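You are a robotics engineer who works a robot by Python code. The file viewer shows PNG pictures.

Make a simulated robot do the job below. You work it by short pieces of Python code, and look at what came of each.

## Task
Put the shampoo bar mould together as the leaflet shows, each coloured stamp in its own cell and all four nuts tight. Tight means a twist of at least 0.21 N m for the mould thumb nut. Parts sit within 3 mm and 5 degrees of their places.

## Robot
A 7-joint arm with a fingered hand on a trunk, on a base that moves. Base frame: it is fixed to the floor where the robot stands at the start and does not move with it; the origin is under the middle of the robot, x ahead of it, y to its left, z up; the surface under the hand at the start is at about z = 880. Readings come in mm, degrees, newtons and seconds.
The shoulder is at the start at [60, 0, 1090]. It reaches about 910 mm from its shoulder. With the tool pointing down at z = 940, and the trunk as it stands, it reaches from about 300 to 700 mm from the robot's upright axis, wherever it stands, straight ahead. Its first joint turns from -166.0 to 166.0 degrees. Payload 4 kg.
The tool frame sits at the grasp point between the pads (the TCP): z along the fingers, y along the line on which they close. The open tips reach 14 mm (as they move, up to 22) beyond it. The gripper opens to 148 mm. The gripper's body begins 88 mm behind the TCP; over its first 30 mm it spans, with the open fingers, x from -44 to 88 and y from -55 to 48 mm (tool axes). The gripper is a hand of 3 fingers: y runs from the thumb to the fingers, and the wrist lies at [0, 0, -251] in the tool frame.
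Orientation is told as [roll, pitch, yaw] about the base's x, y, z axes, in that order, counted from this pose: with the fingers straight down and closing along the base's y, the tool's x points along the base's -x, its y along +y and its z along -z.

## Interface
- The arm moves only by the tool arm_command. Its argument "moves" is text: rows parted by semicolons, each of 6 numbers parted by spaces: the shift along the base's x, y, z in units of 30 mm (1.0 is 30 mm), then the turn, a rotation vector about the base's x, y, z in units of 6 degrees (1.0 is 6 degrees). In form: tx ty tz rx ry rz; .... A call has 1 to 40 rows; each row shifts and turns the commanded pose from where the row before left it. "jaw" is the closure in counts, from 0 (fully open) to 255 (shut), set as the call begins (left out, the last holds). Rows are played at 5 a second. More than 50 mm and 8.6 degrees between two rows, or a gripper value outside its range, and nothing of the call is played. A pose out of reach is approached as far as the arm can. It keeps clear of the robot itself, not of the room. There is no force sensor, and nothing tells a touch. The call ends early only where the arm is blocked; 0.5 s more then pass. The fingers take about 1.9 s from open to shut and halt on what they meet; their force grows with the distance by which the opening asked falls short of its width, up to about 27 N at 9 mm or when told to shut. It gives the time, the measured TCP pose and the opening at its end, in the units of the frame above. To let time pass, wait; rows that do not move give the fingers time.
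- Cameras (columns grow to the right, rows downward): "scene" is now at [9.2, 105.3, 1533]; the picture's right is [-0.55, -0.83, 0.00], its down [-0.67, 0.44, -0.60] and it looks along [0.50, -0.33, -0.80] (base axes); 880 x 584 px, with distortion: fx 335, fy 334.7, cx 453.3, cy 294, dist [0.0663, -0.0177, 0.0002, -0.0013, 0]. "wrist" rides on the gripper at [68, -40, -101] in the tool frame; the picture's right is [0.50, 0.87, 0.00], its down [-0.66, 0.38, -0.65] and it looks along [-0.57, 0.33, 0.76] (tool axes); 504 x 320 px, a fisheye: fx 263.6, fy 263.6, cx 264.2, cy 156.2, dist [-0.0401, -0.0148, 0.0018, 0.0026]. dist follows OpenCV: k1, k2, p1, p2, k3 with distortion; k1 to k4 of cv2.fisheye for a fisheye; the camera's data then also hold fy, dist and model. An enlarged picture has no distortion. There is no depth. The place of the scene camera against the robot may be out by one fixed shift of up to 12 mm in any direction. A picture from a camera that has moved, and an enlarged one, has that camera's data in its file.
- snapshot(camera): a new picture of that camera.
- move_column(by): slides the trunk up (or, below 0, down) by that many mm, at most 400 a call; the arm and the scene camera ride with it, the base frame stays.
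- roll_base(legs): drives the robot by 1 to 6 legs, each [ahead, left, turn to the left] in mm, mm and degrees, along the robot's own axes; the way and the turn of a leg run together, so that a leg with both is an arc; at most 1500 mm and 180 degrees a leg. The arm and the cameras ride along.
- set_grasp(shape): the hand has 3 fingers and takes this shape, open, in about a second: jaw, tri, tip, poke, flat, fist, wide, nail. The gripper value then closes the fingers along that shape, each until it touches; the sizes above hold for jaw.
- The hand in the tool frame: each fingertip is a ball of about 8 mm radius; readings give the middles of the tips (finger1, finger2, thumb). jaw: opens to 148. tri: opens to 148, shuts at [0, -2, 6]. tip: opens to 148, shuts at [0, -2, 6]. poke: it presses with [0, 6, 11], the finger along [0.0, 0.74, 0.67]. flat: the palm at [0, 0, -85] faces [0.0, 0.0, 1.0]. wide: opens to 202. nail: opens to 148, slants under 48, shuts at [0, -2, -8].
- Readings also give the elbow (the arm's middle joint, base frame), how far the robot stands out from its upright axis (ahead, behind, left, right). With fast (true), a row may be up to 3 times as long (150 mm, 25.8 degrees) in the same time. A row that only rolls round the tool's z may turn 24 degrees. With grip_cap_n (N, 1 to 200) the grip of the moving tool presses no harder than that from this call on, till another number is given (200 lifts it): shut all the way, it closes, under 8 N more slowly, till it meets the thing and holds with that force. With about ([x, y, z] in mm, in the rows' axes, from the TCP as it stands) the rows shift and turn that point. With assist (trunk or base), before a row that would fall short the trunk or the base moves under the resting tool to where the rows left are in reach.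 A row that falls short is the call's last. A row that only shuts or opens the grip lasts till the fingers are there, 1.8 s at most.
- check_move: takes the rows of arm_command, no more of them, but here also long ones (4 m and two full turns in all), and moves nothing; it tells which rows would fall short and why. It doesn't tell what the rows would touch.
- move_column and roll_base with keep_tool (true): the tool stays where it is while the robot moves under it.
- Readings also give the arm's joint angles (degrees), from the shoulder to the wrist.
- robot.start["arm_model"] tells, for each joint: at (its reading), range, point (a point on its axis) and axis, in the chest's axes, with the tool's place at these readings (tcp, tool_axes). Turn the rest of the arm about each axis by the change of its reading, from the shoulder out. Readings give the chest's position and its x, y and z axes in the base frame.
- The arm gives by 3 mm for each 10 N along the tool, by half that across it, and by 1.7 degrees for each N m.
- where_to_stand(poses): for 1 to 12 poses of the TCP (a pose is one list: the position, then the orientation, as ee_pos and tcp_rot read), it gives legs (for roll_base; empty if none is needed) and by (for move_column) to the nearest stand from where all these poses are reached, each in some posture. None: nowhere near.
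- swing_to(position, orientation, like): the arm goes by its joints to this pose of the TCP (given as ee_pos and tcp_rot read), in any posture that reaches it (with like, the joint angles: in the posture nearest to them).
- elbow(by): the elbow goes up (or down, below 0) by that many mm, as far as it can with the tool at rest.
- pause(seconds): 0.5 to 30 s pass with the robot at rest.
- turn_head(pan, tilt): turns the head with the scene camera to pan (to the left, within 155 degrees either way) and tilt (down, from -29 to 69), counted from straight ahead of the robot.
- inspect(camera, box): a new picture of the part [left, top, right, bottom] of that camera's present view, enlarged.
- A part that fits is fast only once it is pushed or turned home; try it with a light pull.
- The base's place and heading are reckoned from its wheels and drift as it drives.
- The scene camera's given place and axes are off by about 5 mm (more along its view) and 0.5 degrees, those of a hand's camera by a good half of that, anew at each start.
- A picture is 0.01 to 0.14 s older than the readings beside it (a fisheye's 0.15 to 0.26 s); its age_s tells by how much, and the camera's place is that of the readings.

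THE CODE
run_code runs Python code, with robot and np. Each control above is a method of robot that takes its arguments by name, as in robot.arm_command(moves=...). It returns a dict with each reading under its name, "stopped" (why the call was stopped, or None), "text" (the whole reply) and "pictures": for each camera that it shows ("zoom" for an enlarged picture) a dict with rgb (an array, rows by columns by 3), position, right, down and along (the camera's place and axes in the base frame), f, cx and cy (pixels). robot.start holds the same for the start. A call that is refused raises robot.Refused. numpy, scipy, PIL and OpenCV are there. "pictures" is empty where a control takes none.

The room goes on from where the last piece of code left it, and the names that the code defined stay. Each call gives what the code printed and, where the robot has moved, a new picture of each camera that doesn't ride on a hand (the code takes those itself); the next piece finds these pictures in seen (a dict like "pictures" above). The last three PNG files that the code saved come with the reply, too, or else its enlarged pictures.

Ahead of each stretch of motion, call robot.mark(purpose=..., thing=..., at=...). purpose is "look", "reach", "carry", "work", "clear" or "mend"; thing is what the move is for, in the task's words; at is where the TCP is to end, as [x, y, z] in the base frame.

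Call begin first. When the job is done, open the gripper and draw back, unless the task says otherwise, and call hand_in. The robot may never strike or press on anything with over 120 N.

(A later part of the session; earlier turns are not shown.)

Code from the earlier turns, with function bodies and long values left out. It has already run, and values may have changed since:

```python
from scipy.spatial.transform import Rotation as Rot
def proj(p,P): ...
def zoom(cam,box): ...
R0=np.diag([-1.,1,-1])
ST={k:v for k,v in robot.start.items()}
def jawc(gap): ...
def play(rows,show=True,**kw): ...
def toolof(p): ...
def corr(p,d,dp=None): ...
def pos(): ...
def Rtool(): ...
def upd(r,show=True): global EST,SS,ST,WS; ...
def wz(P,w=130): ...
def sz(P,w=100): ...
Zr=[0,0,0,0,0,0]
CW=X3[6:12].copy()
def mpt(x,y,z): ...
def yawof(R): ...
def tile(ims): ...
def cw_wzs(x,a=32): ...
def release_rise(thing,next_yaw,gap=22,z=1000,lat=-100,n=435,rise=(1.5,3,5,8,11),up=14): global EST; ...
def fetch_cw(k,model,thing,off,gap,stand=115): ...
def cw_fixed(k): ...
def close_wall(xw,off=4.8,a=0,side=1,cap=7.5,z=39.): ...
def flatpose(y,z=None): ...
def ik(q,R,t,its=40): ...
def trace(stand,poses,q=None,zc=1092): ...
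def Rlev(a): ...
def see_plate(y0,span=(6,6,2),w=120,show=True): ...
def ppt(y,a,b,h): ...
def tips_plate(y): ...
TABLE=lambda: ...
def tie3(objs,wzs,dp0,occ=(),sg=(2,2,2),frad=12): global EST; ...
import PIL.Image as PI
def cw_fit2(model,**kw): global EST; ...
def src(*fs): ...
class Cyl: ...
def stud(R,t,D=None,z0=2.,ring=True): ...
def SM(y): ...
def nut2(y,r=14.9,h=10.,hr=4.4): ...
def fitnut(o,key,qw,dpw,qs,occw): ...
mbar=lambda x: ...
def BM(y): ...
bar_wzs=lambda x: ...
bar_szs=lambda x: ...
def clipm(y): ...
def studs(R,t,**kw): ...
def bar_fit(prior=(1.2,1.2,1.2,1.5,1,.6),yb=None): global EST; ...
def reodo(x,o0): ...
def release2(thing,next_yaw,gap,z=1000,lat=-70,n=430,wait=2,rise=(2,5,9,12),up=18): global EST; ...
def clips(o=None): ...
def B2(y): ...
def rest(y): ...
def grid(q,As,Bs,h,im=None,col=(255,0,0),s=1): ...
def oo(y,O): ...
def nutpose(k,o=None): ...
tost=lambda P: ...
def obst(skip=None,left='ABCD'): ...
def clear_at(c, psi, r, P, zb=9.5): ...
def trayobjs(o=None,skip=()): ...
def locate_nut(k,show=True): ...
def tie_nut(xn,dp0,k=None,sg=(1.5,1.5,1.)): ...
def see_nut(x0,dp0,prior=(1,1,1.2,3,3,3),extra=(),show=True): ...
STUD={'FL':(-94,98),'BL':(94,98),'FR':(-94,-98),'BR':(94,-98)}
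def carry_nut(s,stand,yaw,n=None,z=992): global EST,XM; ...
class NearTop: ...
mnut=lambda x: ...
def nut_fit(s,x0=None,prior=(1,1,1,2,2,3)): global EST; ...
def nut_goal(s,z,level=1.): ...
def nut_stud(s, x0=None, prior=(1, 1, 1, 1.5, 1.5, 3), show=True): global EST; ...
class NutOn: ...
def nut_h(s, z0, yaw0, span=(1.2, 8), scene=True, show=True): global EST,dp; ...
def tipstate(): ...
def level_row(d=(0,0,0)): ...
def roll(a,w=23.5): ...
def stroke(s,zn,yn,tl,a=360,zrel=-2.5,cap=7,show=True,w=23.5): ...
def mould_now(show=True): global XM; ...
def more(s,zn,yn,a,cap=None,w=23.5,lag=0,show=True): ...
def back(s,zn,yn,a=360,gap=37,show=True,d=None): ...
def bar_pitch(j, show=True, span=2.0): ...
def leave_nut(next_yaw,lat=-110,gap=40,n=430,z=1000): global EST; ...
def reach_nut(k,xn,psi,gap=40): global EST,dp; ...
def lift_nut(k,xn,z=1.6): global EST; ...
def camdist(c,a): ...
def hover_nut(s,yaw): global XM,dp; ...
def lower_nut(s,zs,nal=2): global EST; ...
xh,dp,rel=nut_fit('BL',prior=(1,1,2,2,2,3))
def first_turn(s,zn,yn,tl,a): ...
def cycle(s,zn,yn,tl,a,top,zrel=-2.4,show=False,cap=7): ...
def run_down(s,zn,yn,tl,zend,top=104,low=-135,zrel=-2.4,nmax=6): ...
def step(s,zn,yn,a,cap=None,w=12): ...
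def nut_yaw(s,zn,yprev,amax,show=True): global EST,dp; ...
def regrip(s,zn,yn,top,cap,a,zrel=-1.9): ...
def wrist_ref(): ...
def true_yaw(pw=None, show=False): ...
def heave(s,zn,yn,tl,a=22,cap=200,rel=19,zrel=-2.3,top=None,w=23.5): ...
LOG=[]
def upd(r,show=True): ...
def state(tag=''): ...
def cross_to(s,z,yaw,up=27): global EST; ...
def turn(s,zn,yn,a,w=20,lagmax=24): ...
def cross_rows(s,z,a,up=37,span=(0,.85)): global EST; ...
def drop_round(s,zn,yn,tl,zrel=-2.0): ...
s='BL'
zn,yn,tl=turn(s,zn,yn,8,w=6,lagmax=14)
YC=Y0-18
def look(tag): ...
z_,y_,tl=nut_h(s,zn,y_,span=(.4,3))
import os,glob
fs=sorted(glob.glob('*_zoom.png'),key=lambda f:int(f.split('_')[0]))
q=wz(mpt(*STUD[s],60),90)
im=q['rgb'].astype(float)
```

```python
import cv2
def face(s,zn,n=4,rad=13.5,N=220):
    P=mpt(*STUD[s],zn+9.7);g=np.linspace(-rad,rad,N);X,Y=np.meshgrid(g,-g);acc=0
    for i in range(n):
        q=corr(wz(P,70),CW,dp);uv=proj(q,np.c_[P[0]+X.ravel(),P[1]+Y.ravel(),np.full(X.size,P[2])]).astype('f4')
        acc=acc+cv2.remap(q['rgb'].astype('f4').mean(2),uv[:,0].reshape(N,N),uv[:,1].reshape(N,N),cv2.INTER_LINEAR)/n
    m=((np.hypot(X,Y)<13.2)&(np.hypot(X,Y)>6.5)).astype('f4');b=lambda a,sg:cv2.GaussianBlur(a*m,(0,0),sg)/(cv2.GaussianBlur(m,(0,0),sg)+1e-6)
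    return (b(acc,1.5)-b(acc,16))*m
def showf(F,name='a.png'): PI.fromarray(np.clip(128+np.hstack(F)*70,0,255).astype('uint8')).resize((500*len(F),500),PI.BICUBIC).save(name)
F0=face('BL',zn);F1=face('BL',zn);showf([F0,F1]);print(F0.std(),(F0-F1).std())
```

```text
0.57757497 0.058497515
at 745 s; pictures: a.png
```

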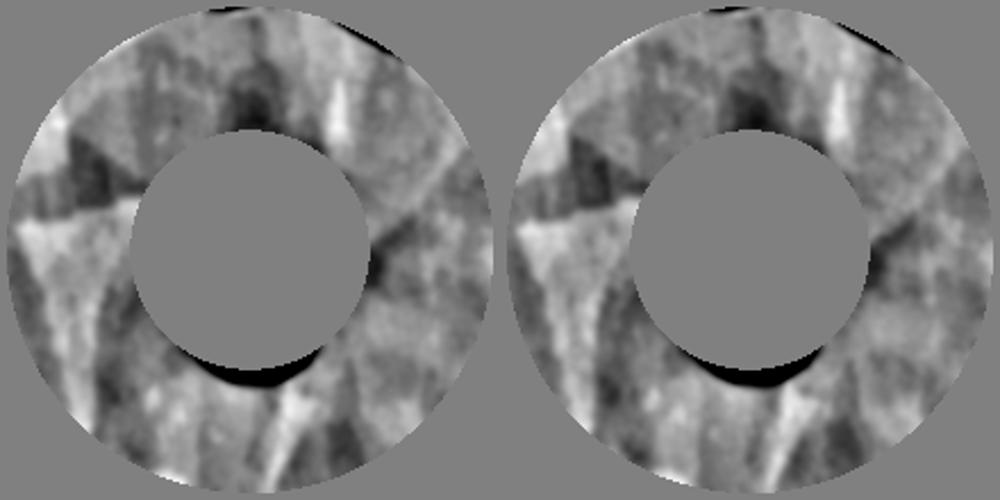

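```python
yn=y_;zn=54.22
a=60-(yawof(Rtool())-yn)%30+14
play([level_row([-tl[0],-tl[1],0])]+roll(a)+[Zr,Zr],show=False);state('open');z_,y_,tl=nut_yaw(s,zn,yn,0,False);F1=face('BL',zn);showf([F0,F1],'b.png')
YC=yawof(Rtool());play([Zr,Zr,Zr],jaw=255,grip_cap_n=20,show=False);look('gripped')
def twist(a,w=6,rest=2):
    global YC,yn,tl
    YC-=a;play(roll(-a,w)+[Zr]*rest,show=False);look('twist');z_,y_,tl=nut_yaw(s,zn,yn,a*.5);yn=yn+(y_-yn+a+4)%30-a-4 if a<24 else y_;print('   nut at %.1f'%yn)
def hold(t=.5):
    global yn,tl
    upd(robot.pause(seconds=t),False);look('held');z_,y_,tl=nut_yaw(s,zn,yn,2);yn=yn+(y_-yn+24)%30-24;print('   nut at %.1f'%yn)
twist(9)
```

```text
open t 746.0 pos [ 484.31 -734.31  950.72] rot [ -0.31   0.14 -58.97] q [-125.3, -59.7, -105.7, 91.2, -58.9, 76.1, -6.9] tips [[22.9, 13.5, -7.4], [-23.0, 13.1, -8.3], [-0.3, -26.0, -8.0]]
nut z 54.18 yaw -1482.8 rel 13.9 tool-nut [-0.88  0.37 -2.43] [(89, np.float64(10.2)), (138, np.float64(17.1)), (138, np.float64(17.2)), (138, np.float64(17.2)), (114, np.float64(19.9))]
gripped t 747.5 pos [ 485.38 -735.63  950.17] rot [ -0.2    0.16 -59.08] q [-125.4, -59.8, -105.8, 91.2, -59.0, 76.0, -6.8] tips [[14.3, 8.4, -10.3], [-13.6, 7.8, -9.1], [0.3, -17.4, -10.7]]
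   lag -0.10 [485.8, -735.6, 949.9] [-0.1, 0.2, -59.1] ('r', array([16.6, 15.7, 17.4]), 'swing', array([0.4, 0.2, 1. ]), 'z', array([-10.3,  -9.1, -10.7]))
twist t 748.5 pos [ 484.6  -735.    950.96] rot [ -0.26   0.13 -67.92] q [-125.7, -58.8, -107.0, 91.1, -57.8, 75.1, 1.3] tips [[14.8, 6.2, -9.7], [-12.9, 9.4, -9.6], [0.7, -15.6, -9.5]]
   lag 0.06 [486.2, -736.4, 950.6] [-0.2, 0.1, -68.1] ('r', array([16. , 16. , 15.6]), 'swing', array([-7.3, -6.1,  2.6]), 'z', array([-9.7, -9.6, -9.5]))
nut z 54.24 yaw -1485.8 rel 7.9 tool-nut [-0.24  0.29 -2.74] [(67, np.float64(3.6)), (89, np.float64(14.2)), (89, np.float64(14.2)), (88, np.float64(14.1)), (71, np.float64(23.2))]
   nut at -1485.8
at 749 s; pictures: scene, b.png, a.png
```

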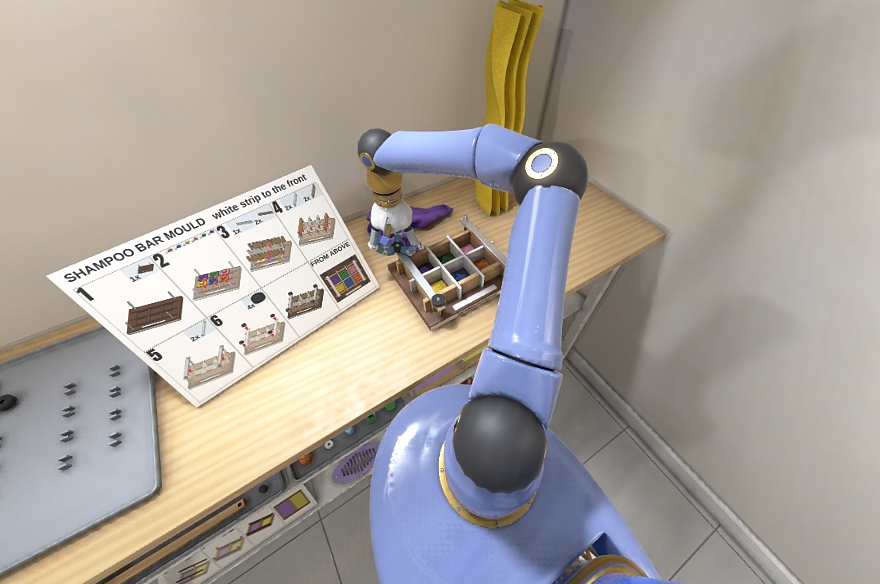

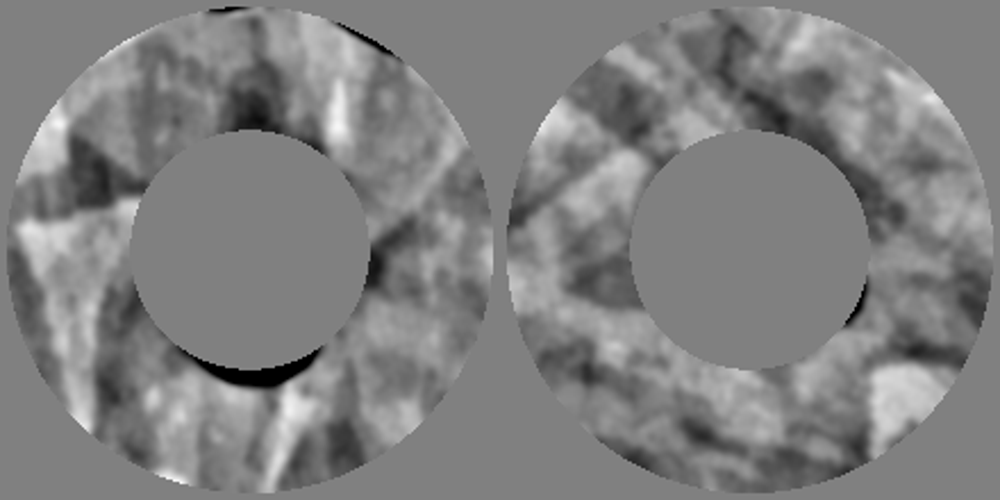

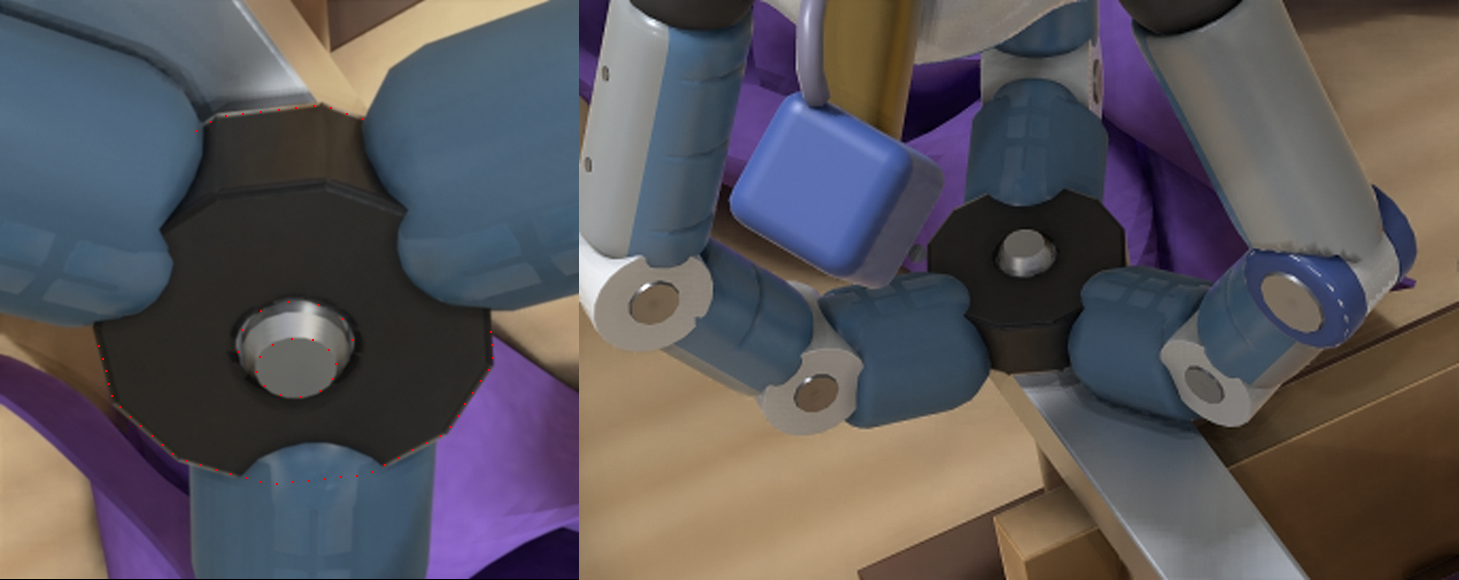

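```python
twist(9);hold(.5)
```

```text
twist t 749.4 pos [ 484.09 -735.13  950.81] rot [ -0.36   0.2  -77.07] q [-126.2, -57.8, -108.4, 90.9, -56.4, 74.4, 9.7] tips [[15.0, 6.9, -9.0], [-11.7, 9.3, -9.7], [0.7, -15.6, -9.5]]
   lag -0.09 [485.9, -736.3, 950.7] [-0.4, 0.2, -77.1] ('r', array([16.5, 14.9, 15.6]), 'swing', array([-5.3, -8.5,  2.6]), 'z', array([-9. , -9.7, -9.5]))
nut z 54.25 yaw -1492.7 rel 5.6 tool-nut [-0.18  0.23 -2.84] [(91, np.float64(7.3)), (90, np.float64(7.6)), (90, np.float64(7.7)), (91, np.float64(7.7)), (71, np.float64(20.4))]
   nut at -1492.7
held t 749.9 pos [ 484.01 -735.18  950.8 ] rot [ -0.35   0.22 -77.17] q [-126.2, -57.8, -108.4, 90.9, -56.4, 74.4, 9.8] tips [[15.0, 6.9, -9.0], [-11.7, 9.3, -9.7], [0.7, -15.6, -9.5]]
   lag -0.19 [485.8, -736.4, 950.7] [-0.4, 0.1, -77.2] ('r', array([16.5, 14.9, 15.6]), 'swing', array([-5.3, -8.5,  2.6]), 'z', array([-9. , -9.7, -9.5]))
nut z 54.26 yaw -1493.8 rel 6.6 tool-nut [-0.3   0.32 -2.89] [(72, np.float64(28.2)), (94, np.float64(6.2)), (94, np.float64(6.2)), (94, np.float64(6.2)), (76, np.float64(12.8))]
   nut at -1493.8
at 750 s; pictures: scene, a.png
```

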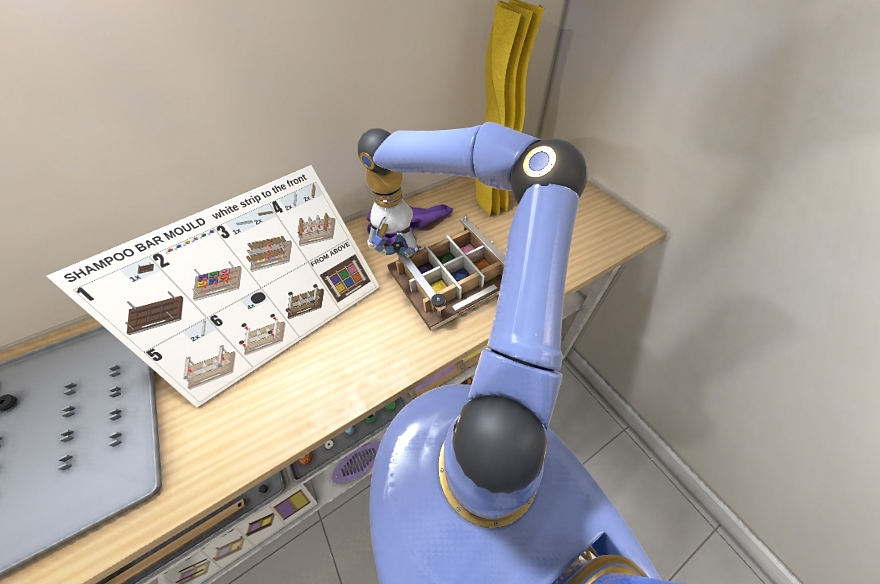

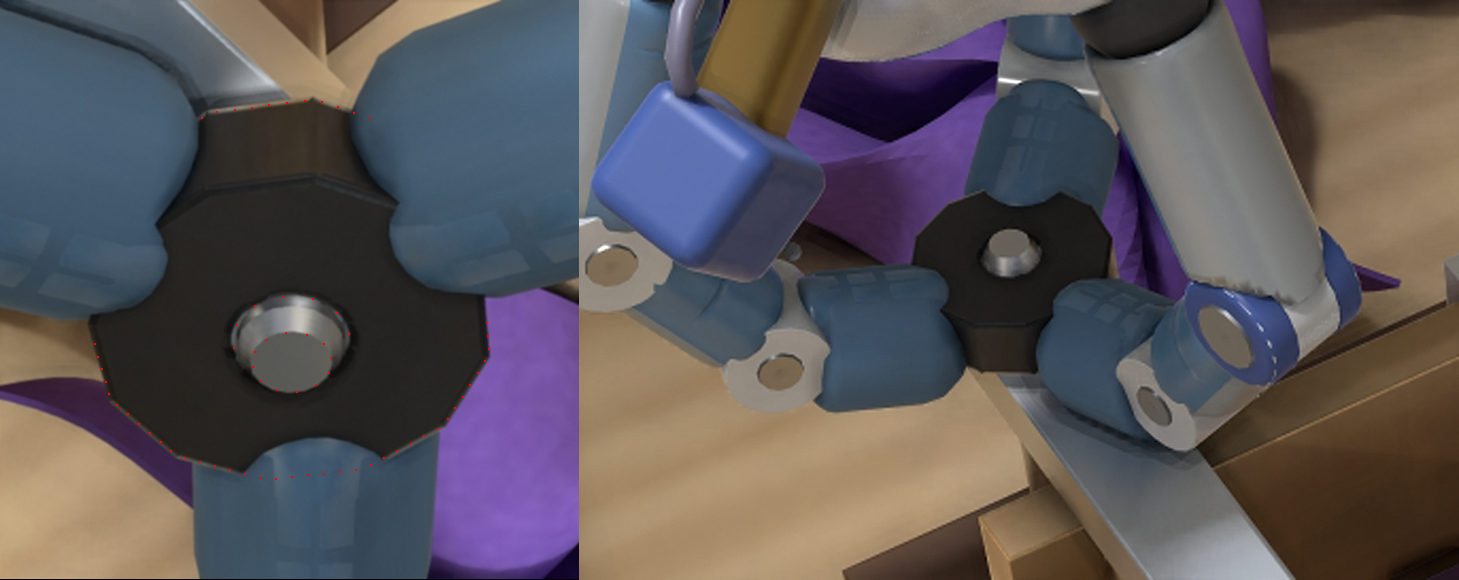

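```python
robot.mark(purpose='mend',thing='mould thumb nut',at=list(map(float,pos())))
YC-=26;zn_,yn,tl=turn(s,zn,yn,26,w=10,lagmax=16);look('')
```

```text
nut z 54.19 yaw -1527.1 rel 13.8 tool-nut [ 0.13  3.2  -3.18] [(79, np.float64(2.9)), (77, np.float64(2.5)), (64, np.float64(10.5)), (68, np.float64(27.0)), (74, np.float64(28.9))]
   >> hand 26.14 of 26.0, nut lags 22.6 more ('r', array([12.7, 18.3, 15.2]), 'swing', array([-29.5, -26.1,   2.3]), 'z', array([-10.8,  -9.4,  -9.1])) None
 t 751.2 pos [ 485.86 -731.26  950.36] rot [  -0.19    0.01 -103.31] q [-127.5, -54.6, -112.4, 91.4, -52.7, 71.2, 34.4] tips [[12.7, 0.1, -10.8], [-10.2, 15.2, -9.4], [0.6, -15.2, -9.1]]
 t 751.2 pos [ 485.86 -731.26  950.36] rot [  -0.19    0.01 -103.31] q [-127.5, -54.6, -112.4, 91.4, -52.7, 71.2, 34.4] tips [[12.7, 0.1, -10.8], [-10.2, 15.2, -9.4], [0.6, -15.2, -9.1]]
   lag -0.35 [486.2, -733.6, 949.8] [0.0, -0.1, -103.3] ('r', array([12.7, 18.3, 15.2]), 'swing', array([-29.5, -26.1,   2.3]), 'z', array([-10.8,  -9.4,  -9.1]))
at 751 s; pictures: scene, a.png
```

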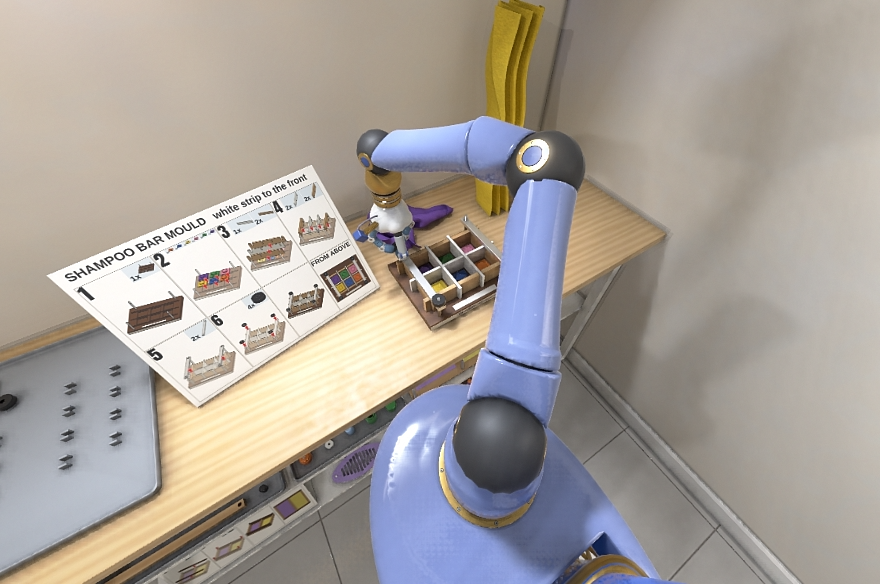

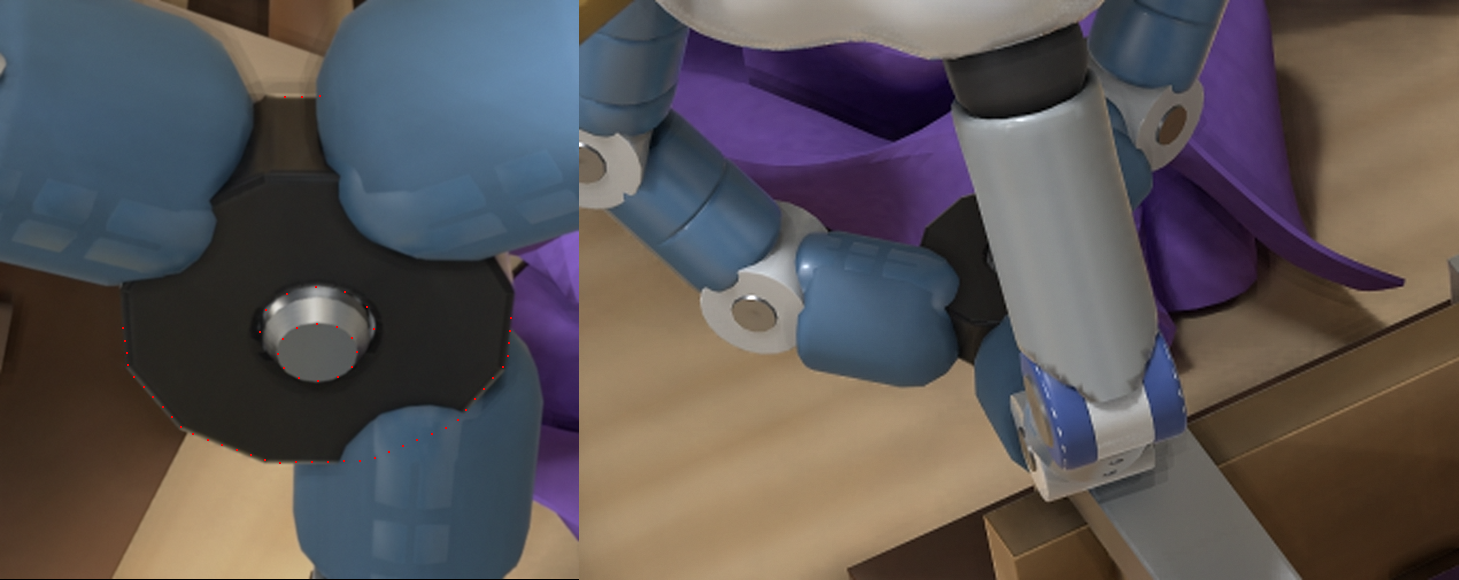

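```python
AM=robot.start['arm_model']
def fk(q,l):
    R=np.eye(3);t=np.zeros(3)
    for i in range(7):
        a=np.array(AM['axis'][i]);a/=np.linalg.norm(a);p=np.array(AM['point'][i]);Ri=Rot.from_rotvec(a*np.radians(q[i]-AM['at'][i])).as_matrix()
        t=t+R@(p-Ri@p);R=R@Ri
    C=np.array(l['chest axes']).T;return C@R@np.array(AM['tool_axes']).T,np.array(l['chest position'])+C@(R@np.array(AM['tcp'])+t)
for l in LOG:
    R,t=fk(l['joint angles'],l);e=Rot.from_matrix(R@R0).as_euler('xyz',degrees=True)
    print(l['t'],l['finger_gap'],'read',l['ee_pos'],l['tcp_rot'],'fk',t.round(1),e.round(2),'d',(np.array(l['ee_pos'])-t).round(1),((np.array(l['tcp_rot'])-e+180)%360-180).round(2))
```

```text
717.5 37.8 read [298.6, -718.6, 968.4] [0.0, 0.2, -71.5] fk [ 300.3 -718.3  969.6] [  0.03   0.23 -71.54] d [-1.7 -0.3 -1.2] [-0.03 -0.03  0.04]
718.8 37.8 read [298.0, -720.8, 952.5] [0.0, 0.2, -71.6] fk [ 297.8 -719.5  953.1] [ -0.06   0.17 -71.61] d [ 0.2 -1.3 -0.6] [0.06 0.03 0.01]
720.0 24.8 read [297.9, -719.2, 952.4] [0.0, 0.2, -71.6] fk [ 298.3 -719.7  952.2] [ -0.05   0.24 -71.6 ] d [-0.4  0.5  0.2] [ 0.05 -0.04  0.  ]
720.9 23.9 read [297.6, -719.4, 952.2] [-0.2, 0.1, -95.4] fk [ 298.1 -720.3  952.3] [ -0.08   0.05 -95.42] d [-0.5  0.9 -0.1] [-0.12  0.05  0.02]
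722.9 24.0 read [297.8, -719.0, 952.4] [0.3, 0.2, -155.4] fk [ 298.1 -719.3  952.3] [   0.27    0.04 -155.34] d [-0.3  0.3  0.1] [ 0.03  0.16 -0.06]
724.1 24.0 read [297.5, -719.3, 952.4] [0.1, -0.1, 159.4] fk [ 298.  -719.2  952.4] [  0.12  -0.12 159.54] d [-0.5 -0.1  0. ] [-0.02  0.02 -0.14]
724.8 23.7 read [297.4, -720.5, 951.7] [0.1, 0.1, 147.6] fk [ 297.9 -719.1  952.5] [  0.12  -0.05 147.7 ] d [-0.5 -1.4 -0.8] [-0.02  0.15 -0.1 ]
725.5 23.7 read [297.5, -720.4, 951.6] [0.0, 0.0, 135.9] fk [ 298.3 -719.7  952.7] [  0.11  -0.02 135.85] d [-0.8 -0.7 -1.1] [-0.11  0.02  0.05]
726.4 23.7 read [297.8, -720.3, 951.4] [0.1, -0.1, 122.2] fk [ 297.9 -719.8  951.9] [  0.14   0.01 122.14] d [-0.1 -0.5 -0.5] [-0.04 -0.11  0.06]
727.3 23.8 read [298.7, -721.8, 950.7] [-0.1, 0.0, 104.1] fk [ 298.9 -721.2  952.7] [  0.02   0.07 104.03] d [-0.2 -0.6 -2. ] [-0.12 -0.07  0.07]
728.9 37.0 read [297.7, -718.4, 954.1] [-0.1, 0.0, 103.7] fk [ 297.6 -719.6  954.1] [  0.07   0.07 103.59] d [0.1 1.2 0. ] [-0.17 -0.07  0.11]
735.4 37.1 read [486.1, -736.5, 969.0] [0.0, 0.2, -94.2] fk [ 486.4 -736.5  969.4] [  0.08   0.16 -94.23] d [-0.3  0.  -0.4] [-0.08  0.04  0.03]
736.7 37.1 read [486.1, -736.5, 950.4] [0.0, 0.2, -94.2] fk [ 486.3 -737.1  952.1] [  0.01   0.18 -94.25] d [-0.2  0.6 -1.7] [-0.01  0.02  0.05]
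738.2 19.4 read [484.8, -736.3, 950.9] [0.0, 0.2, -94.1] fk [ 486.6 -737.8  950.8] [  0.     0.17 -94.18] d [-1.8  1.5  0.1] [-0.    0.03  0.08]
739.3 18.8 read [486.0, -737.9, 951.1] [0.0, 0.1, -103.9] fk [ 485.8 -737.7  950.8] [  -0.07    0.1  -103.83] d [ 0.2 -0.2  0.3] [ 0.07  0.   -0.07]
740.2 17.8 read [486.1, -735.9, 950.9] [0.5, 0.0, -111.9] fk [ 486.4 -736.2  951. ] [   0.3     0.02 -111.77] d [-0.3  0.3 -0.1] [ 0.2  -0.02 -0.13]
741.7 18.6 read [486.7, -736.8, 951.7] [0.5, -0.1, -111.5] fk [ 487.9 -736.1  951.5] [   0.39   -0.09 -111.51] d [-1.2 -0.7  0.2] [ 0.11 -0.01  0.01]
742.2 13.3 read [484.2, -740.9, 951.2] [0.6, 0.1, -111.8] fk [ 484.4 -738.5  951.4] [   0.54    0.15 -111.93] d [-0.2 -2.4 -0.2] [ 0.06 -0.05  0.13]
744.6 38.5 read [485.8, -737.9, 949.8] [0.4, 0.1, -112.1] fk [ 486.4 -737.5  952.2] [   0.38    0.05 -112.17] d [-0.6 -0.4 -2.4] [0.02 0.05 0.07]
746.0 38.2 read [485.3, -735.9, 951.3] [-0.2, 0.1, -59.0] fk [ 485.  -736.8  952.4] [ -0.22   0.12 -59.1 ] d [ 0.3  0.9 -1.1] [ 0.02 -0.02  0.1 ]
747.5 21.5 read [485.8, -735.6, 949.9] [-0.1, 0.2, -59.1] fk [ 485.6 -736.4  951.1] [ -0.23   0.12 -59.11] d [ 0.2  0.8 -1.2] [0.13 0.08 0.01]
748.5 18.7 read [486.2, -736.4, 950.6] [-0.2, 0.1, -68.1] fk [ 485.7 -737.   951.7] [ -0.17   0.1  -67.92] d [ 0.5  0.6 -1.1] [-0.03 -0.   -0.18]
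749.4 18.3 read [485.9, -736.3, 950.7] [-0.4, 0.2, -77.1] fk [ 485.3 -737.1  951.7] [ -0.42   0.17 -77.09] d [ 0.6  0.8 -1. ] [ 0.02  0.03 -0.01]
749.9 18.2 read [485.8, -736.4, 950.7] [-0.4, 0.1, -77.2] fk [ 485.2 -737.   951.7] [ -0.43   0.16 -77.19] d [ 0.6  0.6 -1. ] [ 0.03 -0.06 -0.01]
751.2 16.0 read [486.2, -733.6, 949.8] [0.0, -0.1, -103.3] fk [ 484.8 -733.4  951.1] [  -0.19   -0.02 -103.43] d [ 1.4 -0.2 -1.3] [ 0.19 -0.08  0.13]
at 751 s; pictures: none, as the robot has not moved
```

```python
def fkst(l=None):
    l=l or LOG[-1];R,t=fk(l['joint angles'],l);return t,Rot.from_matrix(R@R0).as_euler('xyz',degrees=True)
def look(tag):
    t,e=fkst();R,_=toolof(WS);print(tag,'t',ST['t'],'gap',ST['finger_gap'],'fk',t.round(1),e.round(2),'camyaw %.2f'%yawof(R),'q7',ST['joint angles'][6],tipstate())
def nutnow(amax=0):
    global yn,tl
    z_,y_,tl=nut_yaw(s,zn,yn,amax);print('   nut mod 30: %.1f (was %.1f)'%(y_%30,yn%30));return y_
look('before')
play([Zr,Zr,Zr],jaw=255,grip_cap_n=12,show=False);look('cap12');y_=nutnow(10)
```

```text
before t 751.2 gap 16.0 fk [ 484.8 -733.4  951.1] [  -0.19   -0.02 -103.43] camyaw -103.31 q7 34.4 ('r', array([12.7, 18.3, 15.2]), 'swing', array([-29.5, -26.1,   2.3]), 'z', array([-10.8,  -9.4,  -9.1]))
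cap12 t 752.2 gap 15.0 fk [ 484.7 -733.5  952.2] [  -0.14   -0.08 -103.29] camyaw -103.27 q7 34.3 ('r', array([14.4, 17.8, 16.2]), 'swing', array([-24. , -20.7,  -0.4]), 'z', array([-9.3, -8.7, -9.1]))
nut z 54.17 yaw -1500.8 rel 17.5 tool-nut [-0.31  2.72 -1.76] [(65, np.float64(19.0)), (86, np.float64(29.2)), (83, np.float64(29.1)), (85, np.float64(29.2)), (66, np.float64(7.6))]
   nut mod 30: 29.2 (was 2.9)
at 753 s; pictures: scene, a.png
```

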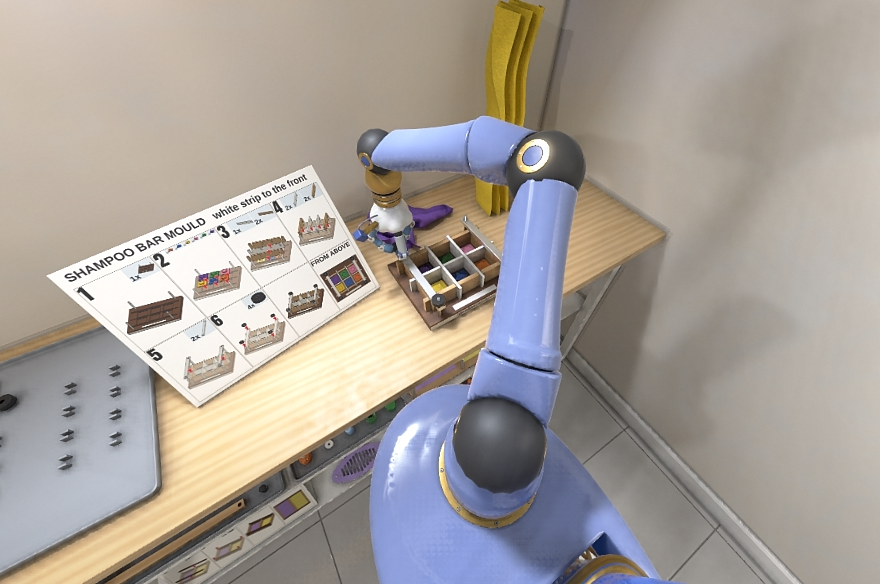

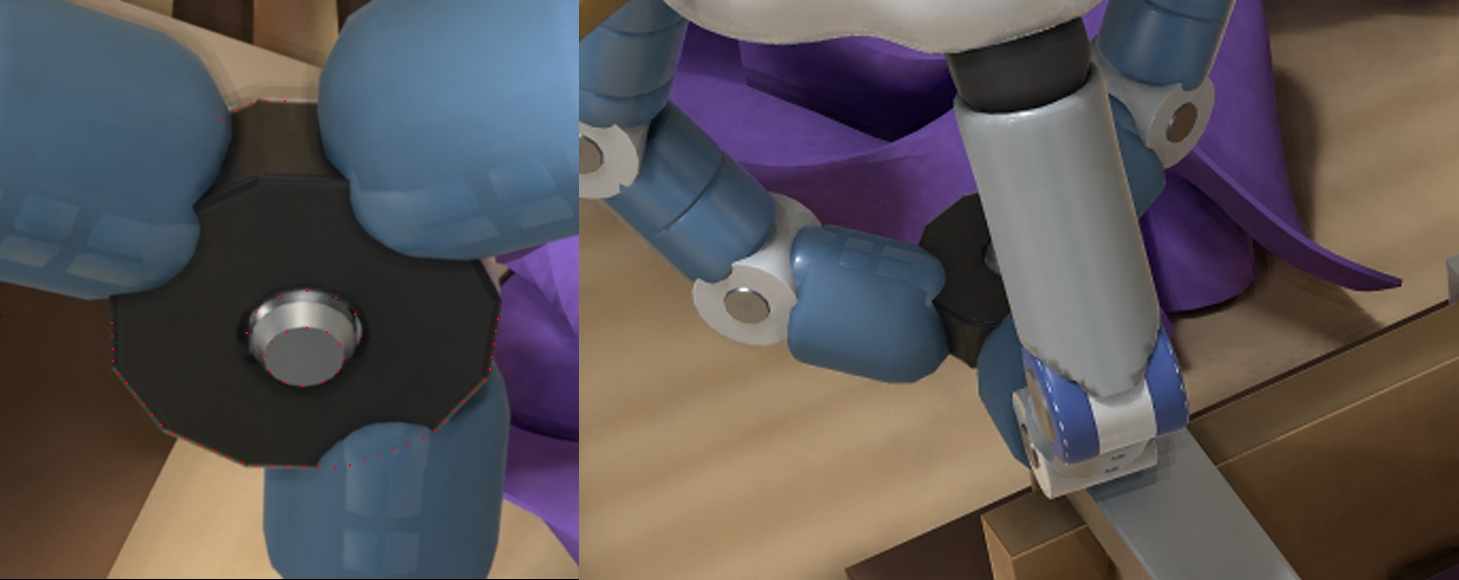

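```python
yn=-1500.8
play([Zr]*5,jaw=255,grip_cap_n=7,show=False);look('cap7');y_=nutnow(14);print(ST['text'] if 'text' in ST else '')
```

```text
cap7 t 753.9 gap 16.9 fk [ 485.4 -733.2  953.2] [  -0.01   -0.01 -103.2 ] camyaw -103.35 q7 34.2 ('r', array([15.5, 19.2, 15.7]), 'swing', array([-13.9, -12.9,  -1.1]), 'z', array([-8.5, -8. , -7.8]))
nut z 54.15 yaw -1506.7 rel 23.3 tool-nut [ 0.    2.71 -1.04] [(81, np.float64(19.3)), (97, np.float64(23.3)), (96, np.float64(23.5)), (83, np.float64(26.6)), (74, np.float64(1.8))]
   nut mod 30: 23.3 (was 29.2)
t: 753.9
ee_pos: [485.3, -734.3, 951.8]
tcp_rot: [0.0, 0.0, -103.3]
finger_gap: 16.9
shape: nail
fingertips: [[14.9, 4.3, -8.5], [-14.1, 13.1, -8.0], [-0.3, -15.7, -7.8]]
joint angles: [-127.5, -54.5, -112.2, 91.3, -52.7, 71.3, 34.2]
elbow: [183.0, -818.4, 1285.8]
joints allow a turn about the tool's z of: [150.0, -210.0]
trunk travel left (down, up): [-537.0, 53.0]
robot x, y, heading: [-61.6, -592.5, -4.3]
stands out: [604.0, 338.0, 303.0, 293.0]
chest position: [-60.3, -596.8, 1102.0]
chest axes: [[0.9972, -0.0741, 0.0002], [0.0741, 0.9972, -0.0005], [-0.0001, 0.0005, 1.0]]
head pan, tilt: [-33.4, 53.4]
at 755 s; pictures: scene, a.png
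```

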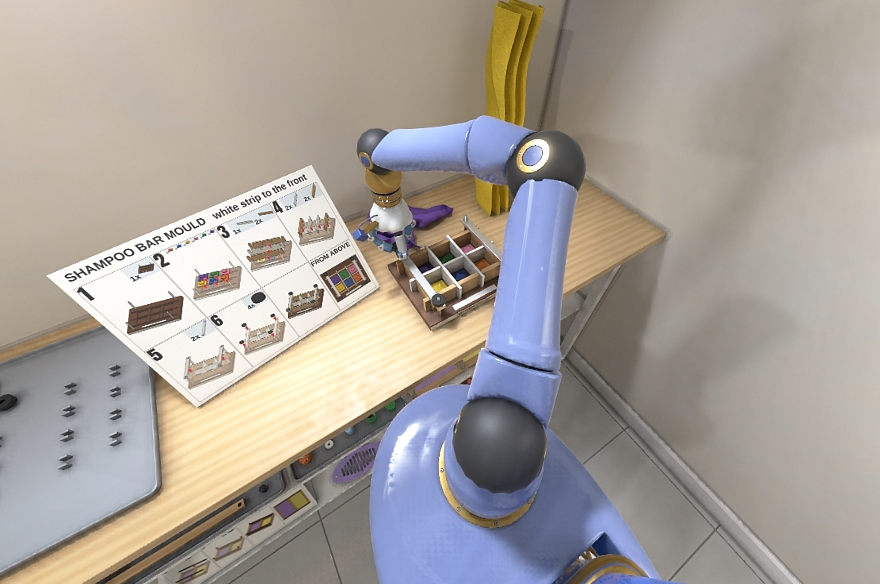

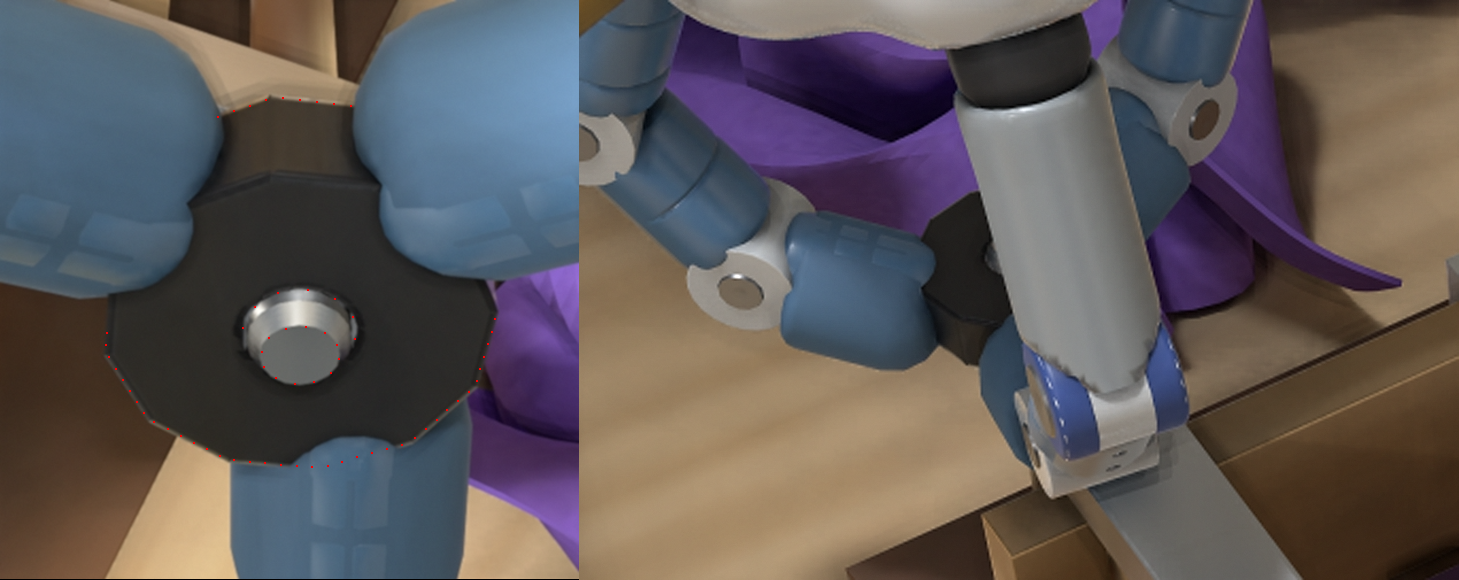

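```python
yn=-1506.7
play([Zr,Zr],jaw=jawc(37),show=False);look('open');y_=nutnow(0)
```

```text
open t 756.2 gap 37.4 fk [ 483.9 -736.7  950.9] [  -0.23   -0.02 -103.37] camyaw -103.31 q7 34.1 ('r', array([26.5, 26.5, 27.3]), 'swing', array([-0.8, -0.1,  0. ]), 'z', array([-8.1, -8.6, -9.4]))
nut z 54.09 yaw -1505.5 rel 22.1 tool-nut [-1.07  0.86 -2.43] [(96, np.float64(17.2)), (139, np.float64(24.5)), (139, np.float64(24.5)), (139, np.float64(24.5)), (97, np.float64(0.9))]
   nut mod 30: 24.5 (was 23.3)
at 756 s; pictures: scene, a.png
```

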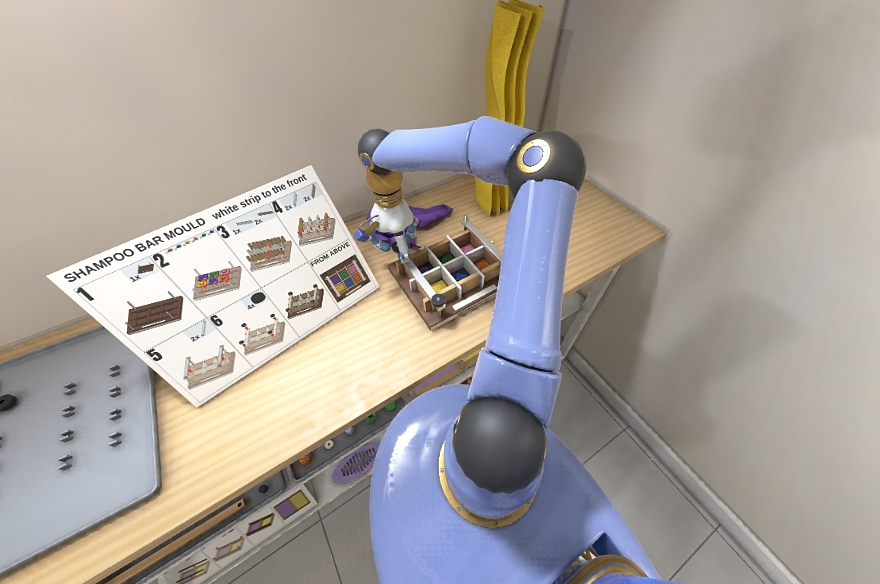

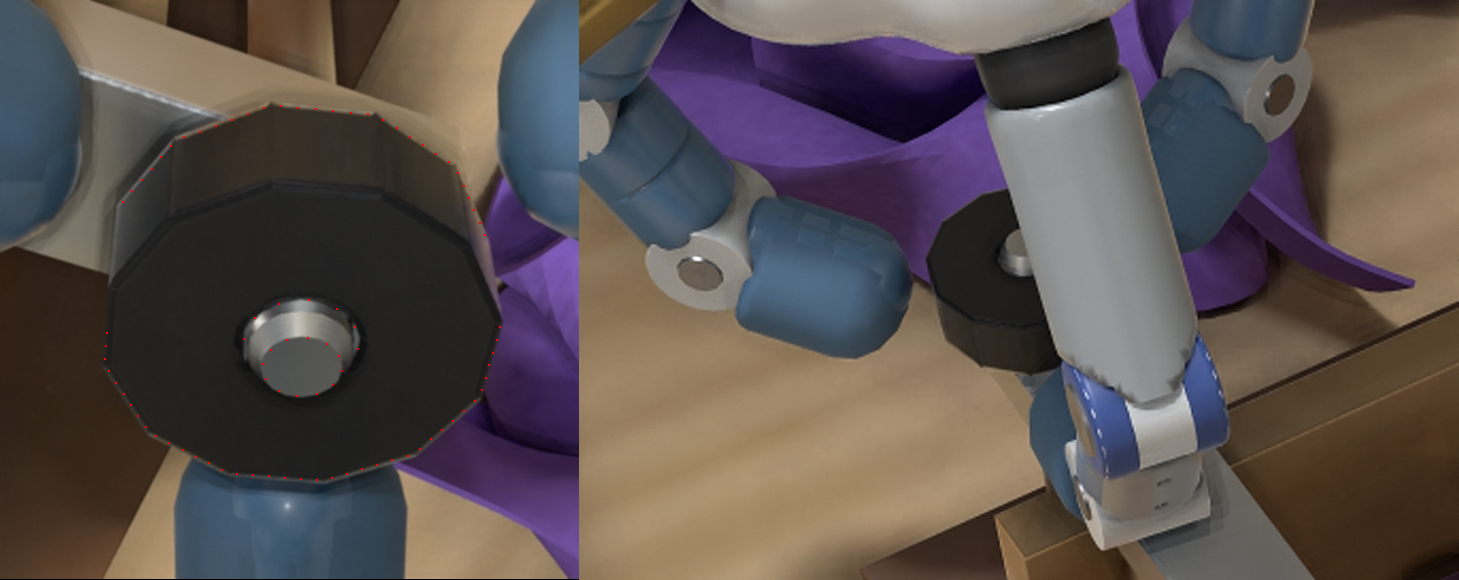

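```python
yn=-1505.5;zn=54.15
a=(yn+16+30*np.round((-20-yn-16)/30))-yawof(Rtool())
play([np.r_[-tl[0],-tl[1],-1.7-tl[2],.2,-.1,0]]+roll(a)+[Zr,Zr],show=False);look('open');y_=nutnow(0)
play([Zr,Zr,Zr],jaw=255,grip_cap_n=12,show=False);look('gripped');YC=fkst()[1][2]
def twist(a,w=12):
    global YC
    YC-=a;play(roll(-a,w)+[Zr,Zr],show=False);look('twist');print('   lag %.2f'%((fkst()[1][2]-YC+180)%360-180));return nutnow(a)
y_=twist(12)
```

```text
open t 757.9 gap 37.2 fk [ 484.5 -737.3  950. ] [  0.09   0.52 -19.52] camyaw -19.51 q7 -44.6 ('r', array([26.5, 26.5, 27. ]), 'swing', array([-0.8, -0.1,  1.3]), 'z', array([-8.1, -8.6, -8.2]))
nut z 54.47 yaw -1504.7 rel 15.1 tool-nut [-0.12 -0.86 -3.43] [(105, np.float64(21.8)), (120, np.float64(25.4)), (120, np.float64(25.3)), (120, np.float64(25.3)), (79, np.float64(6.9))]
   nut mod 30: 25.3 (was 24.5)
gripped t 759.4 gap 22.2 fk [ 485.4 -737.8  952.1] [  0.05   0.26 -19.76] camyaw -19.64 q7 -44.4 ('r', array([20.4, 18.4, 18.8]), 'swing', array([-0.3,  2.5, -0.9]), 'z', array([-8.2, -8.1, -8.7]))
twist t 760.7 gap 19.0 fk [ 485.6 -737.1  950.6] [  0.01   0.55 -31.14] camyaw -31.15 q7 -33.7 ('r', array([18., 16., 17.]), 'swing', array([-2.2, -4.6,  1. ]), 'z', array([-10.1,  -8.9,  -9.3]))
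   lag 0.62
nut z 54.27 yaw -1506.5 rel 5.4 tool-nut [ 0.62 -0.33 -2.66] [(68, np.float64(10.2)), (97, np.float64(22.9)), (98, np.float64(23.4)), (98, np.float64(23.5)), (89, np.float64(25.0))]
   nut mod 30: 23.5 (was 24.5)
at 761 s; pictures: scene, a.png
```

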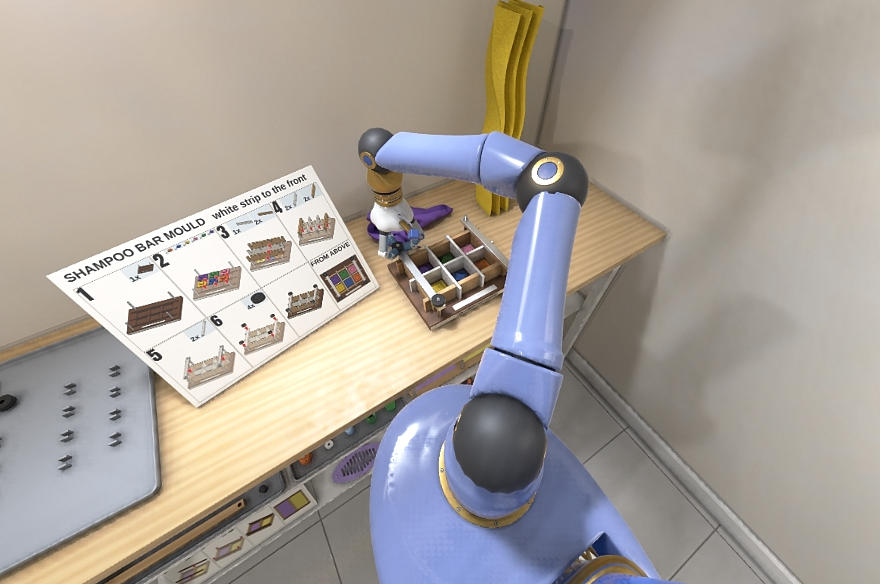

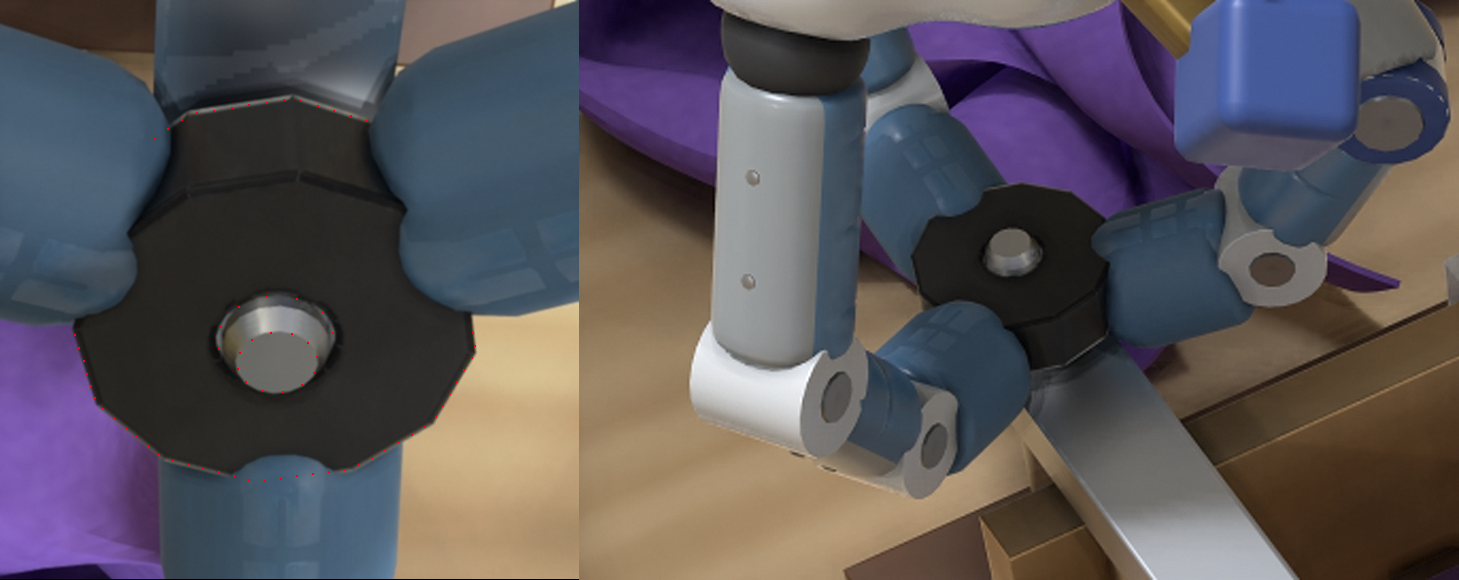

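```python
yn=-1506.5;y_=twist(4)
```

```text
twist t 761.6 gap 18.7 fk [ 485.7 -736.9  950.7] [  0.14   0.35 -35.35] camyaw -35.31 q7 -29.6 ('r', array([16.8, 16. , 16.7]), 'swing', array([-5.4, -4.6,  0. ]), 'z', array([-10.1,  -8.9,  -7.9]))
   lag 0.41
nut z 54.29 yaw -1513.6 rel 8.3 tool-nut [ 0.21 -0.07 -2.46] [(92, np.float64(16.4)), (92, np.float64(16.4)), (92, np.float64(16.5)), (92, np.float64(16.4)), (63, np.float64(1.6))]
   nut mod 30: 16.4 (was 23.5)
at 762 s; pictures: scene, a.png
```

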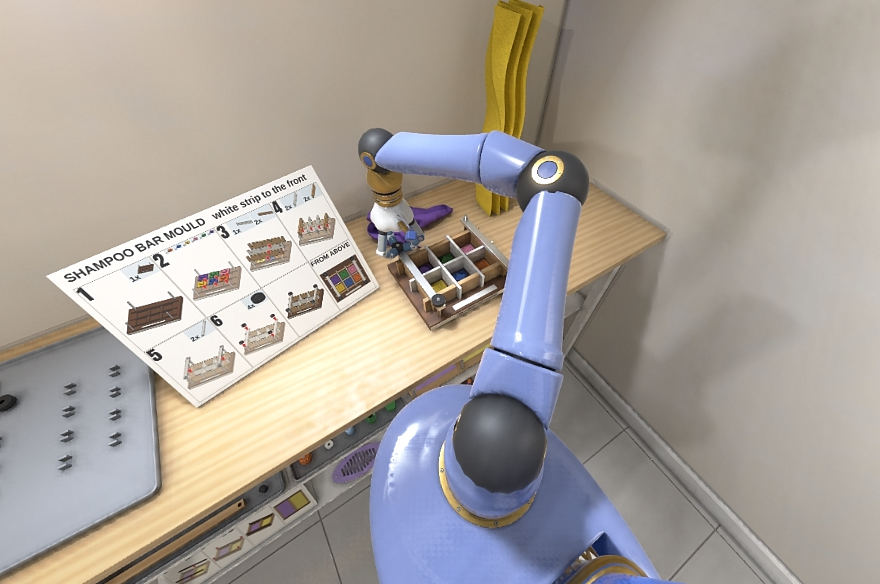

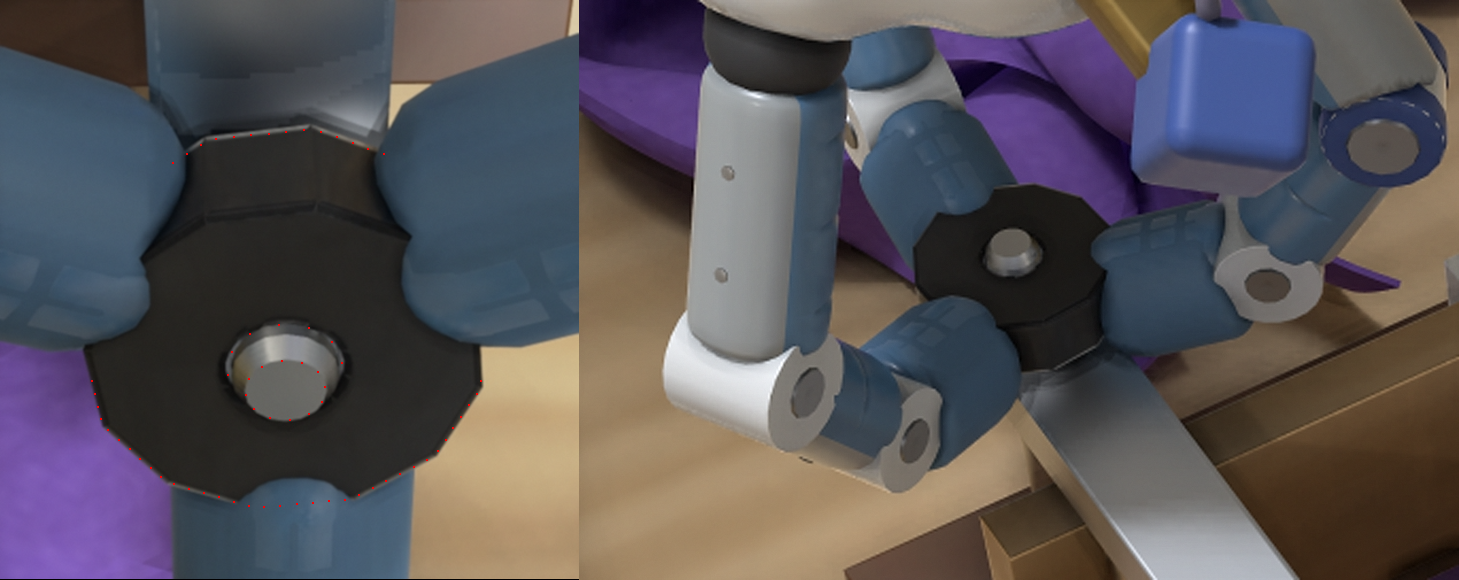

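```python
yn=-1513.6;y_=twist(10)
```

```text
twist t 762.5 gap 18.7 fk [ 485.9 -738.1  950.8] [  0.07   0.39 -45.36] camyaw -45.23 q7 -20.4 ('r', array([17.8, 15.8, 16.6]), 'swing', array([ -5. , -13.7,  -1. ]), 'z', array([-9.9, -9.1, -9.1]))
   lag 0.40
nut z 54.27 yaw -1518.1 rel 2.8 tool-nut [ 0.76 -0.6  -2.46] [(87, np.float64(9.0)), (95, np.float64(11.9)), (95, np.float64(12.3)), (95, np.float64(12.3)), (74, np.float64(17.3))]
   nut mod 30: 11.9 (was 16.4)
at 763 s; pictures: scene, a.png
```

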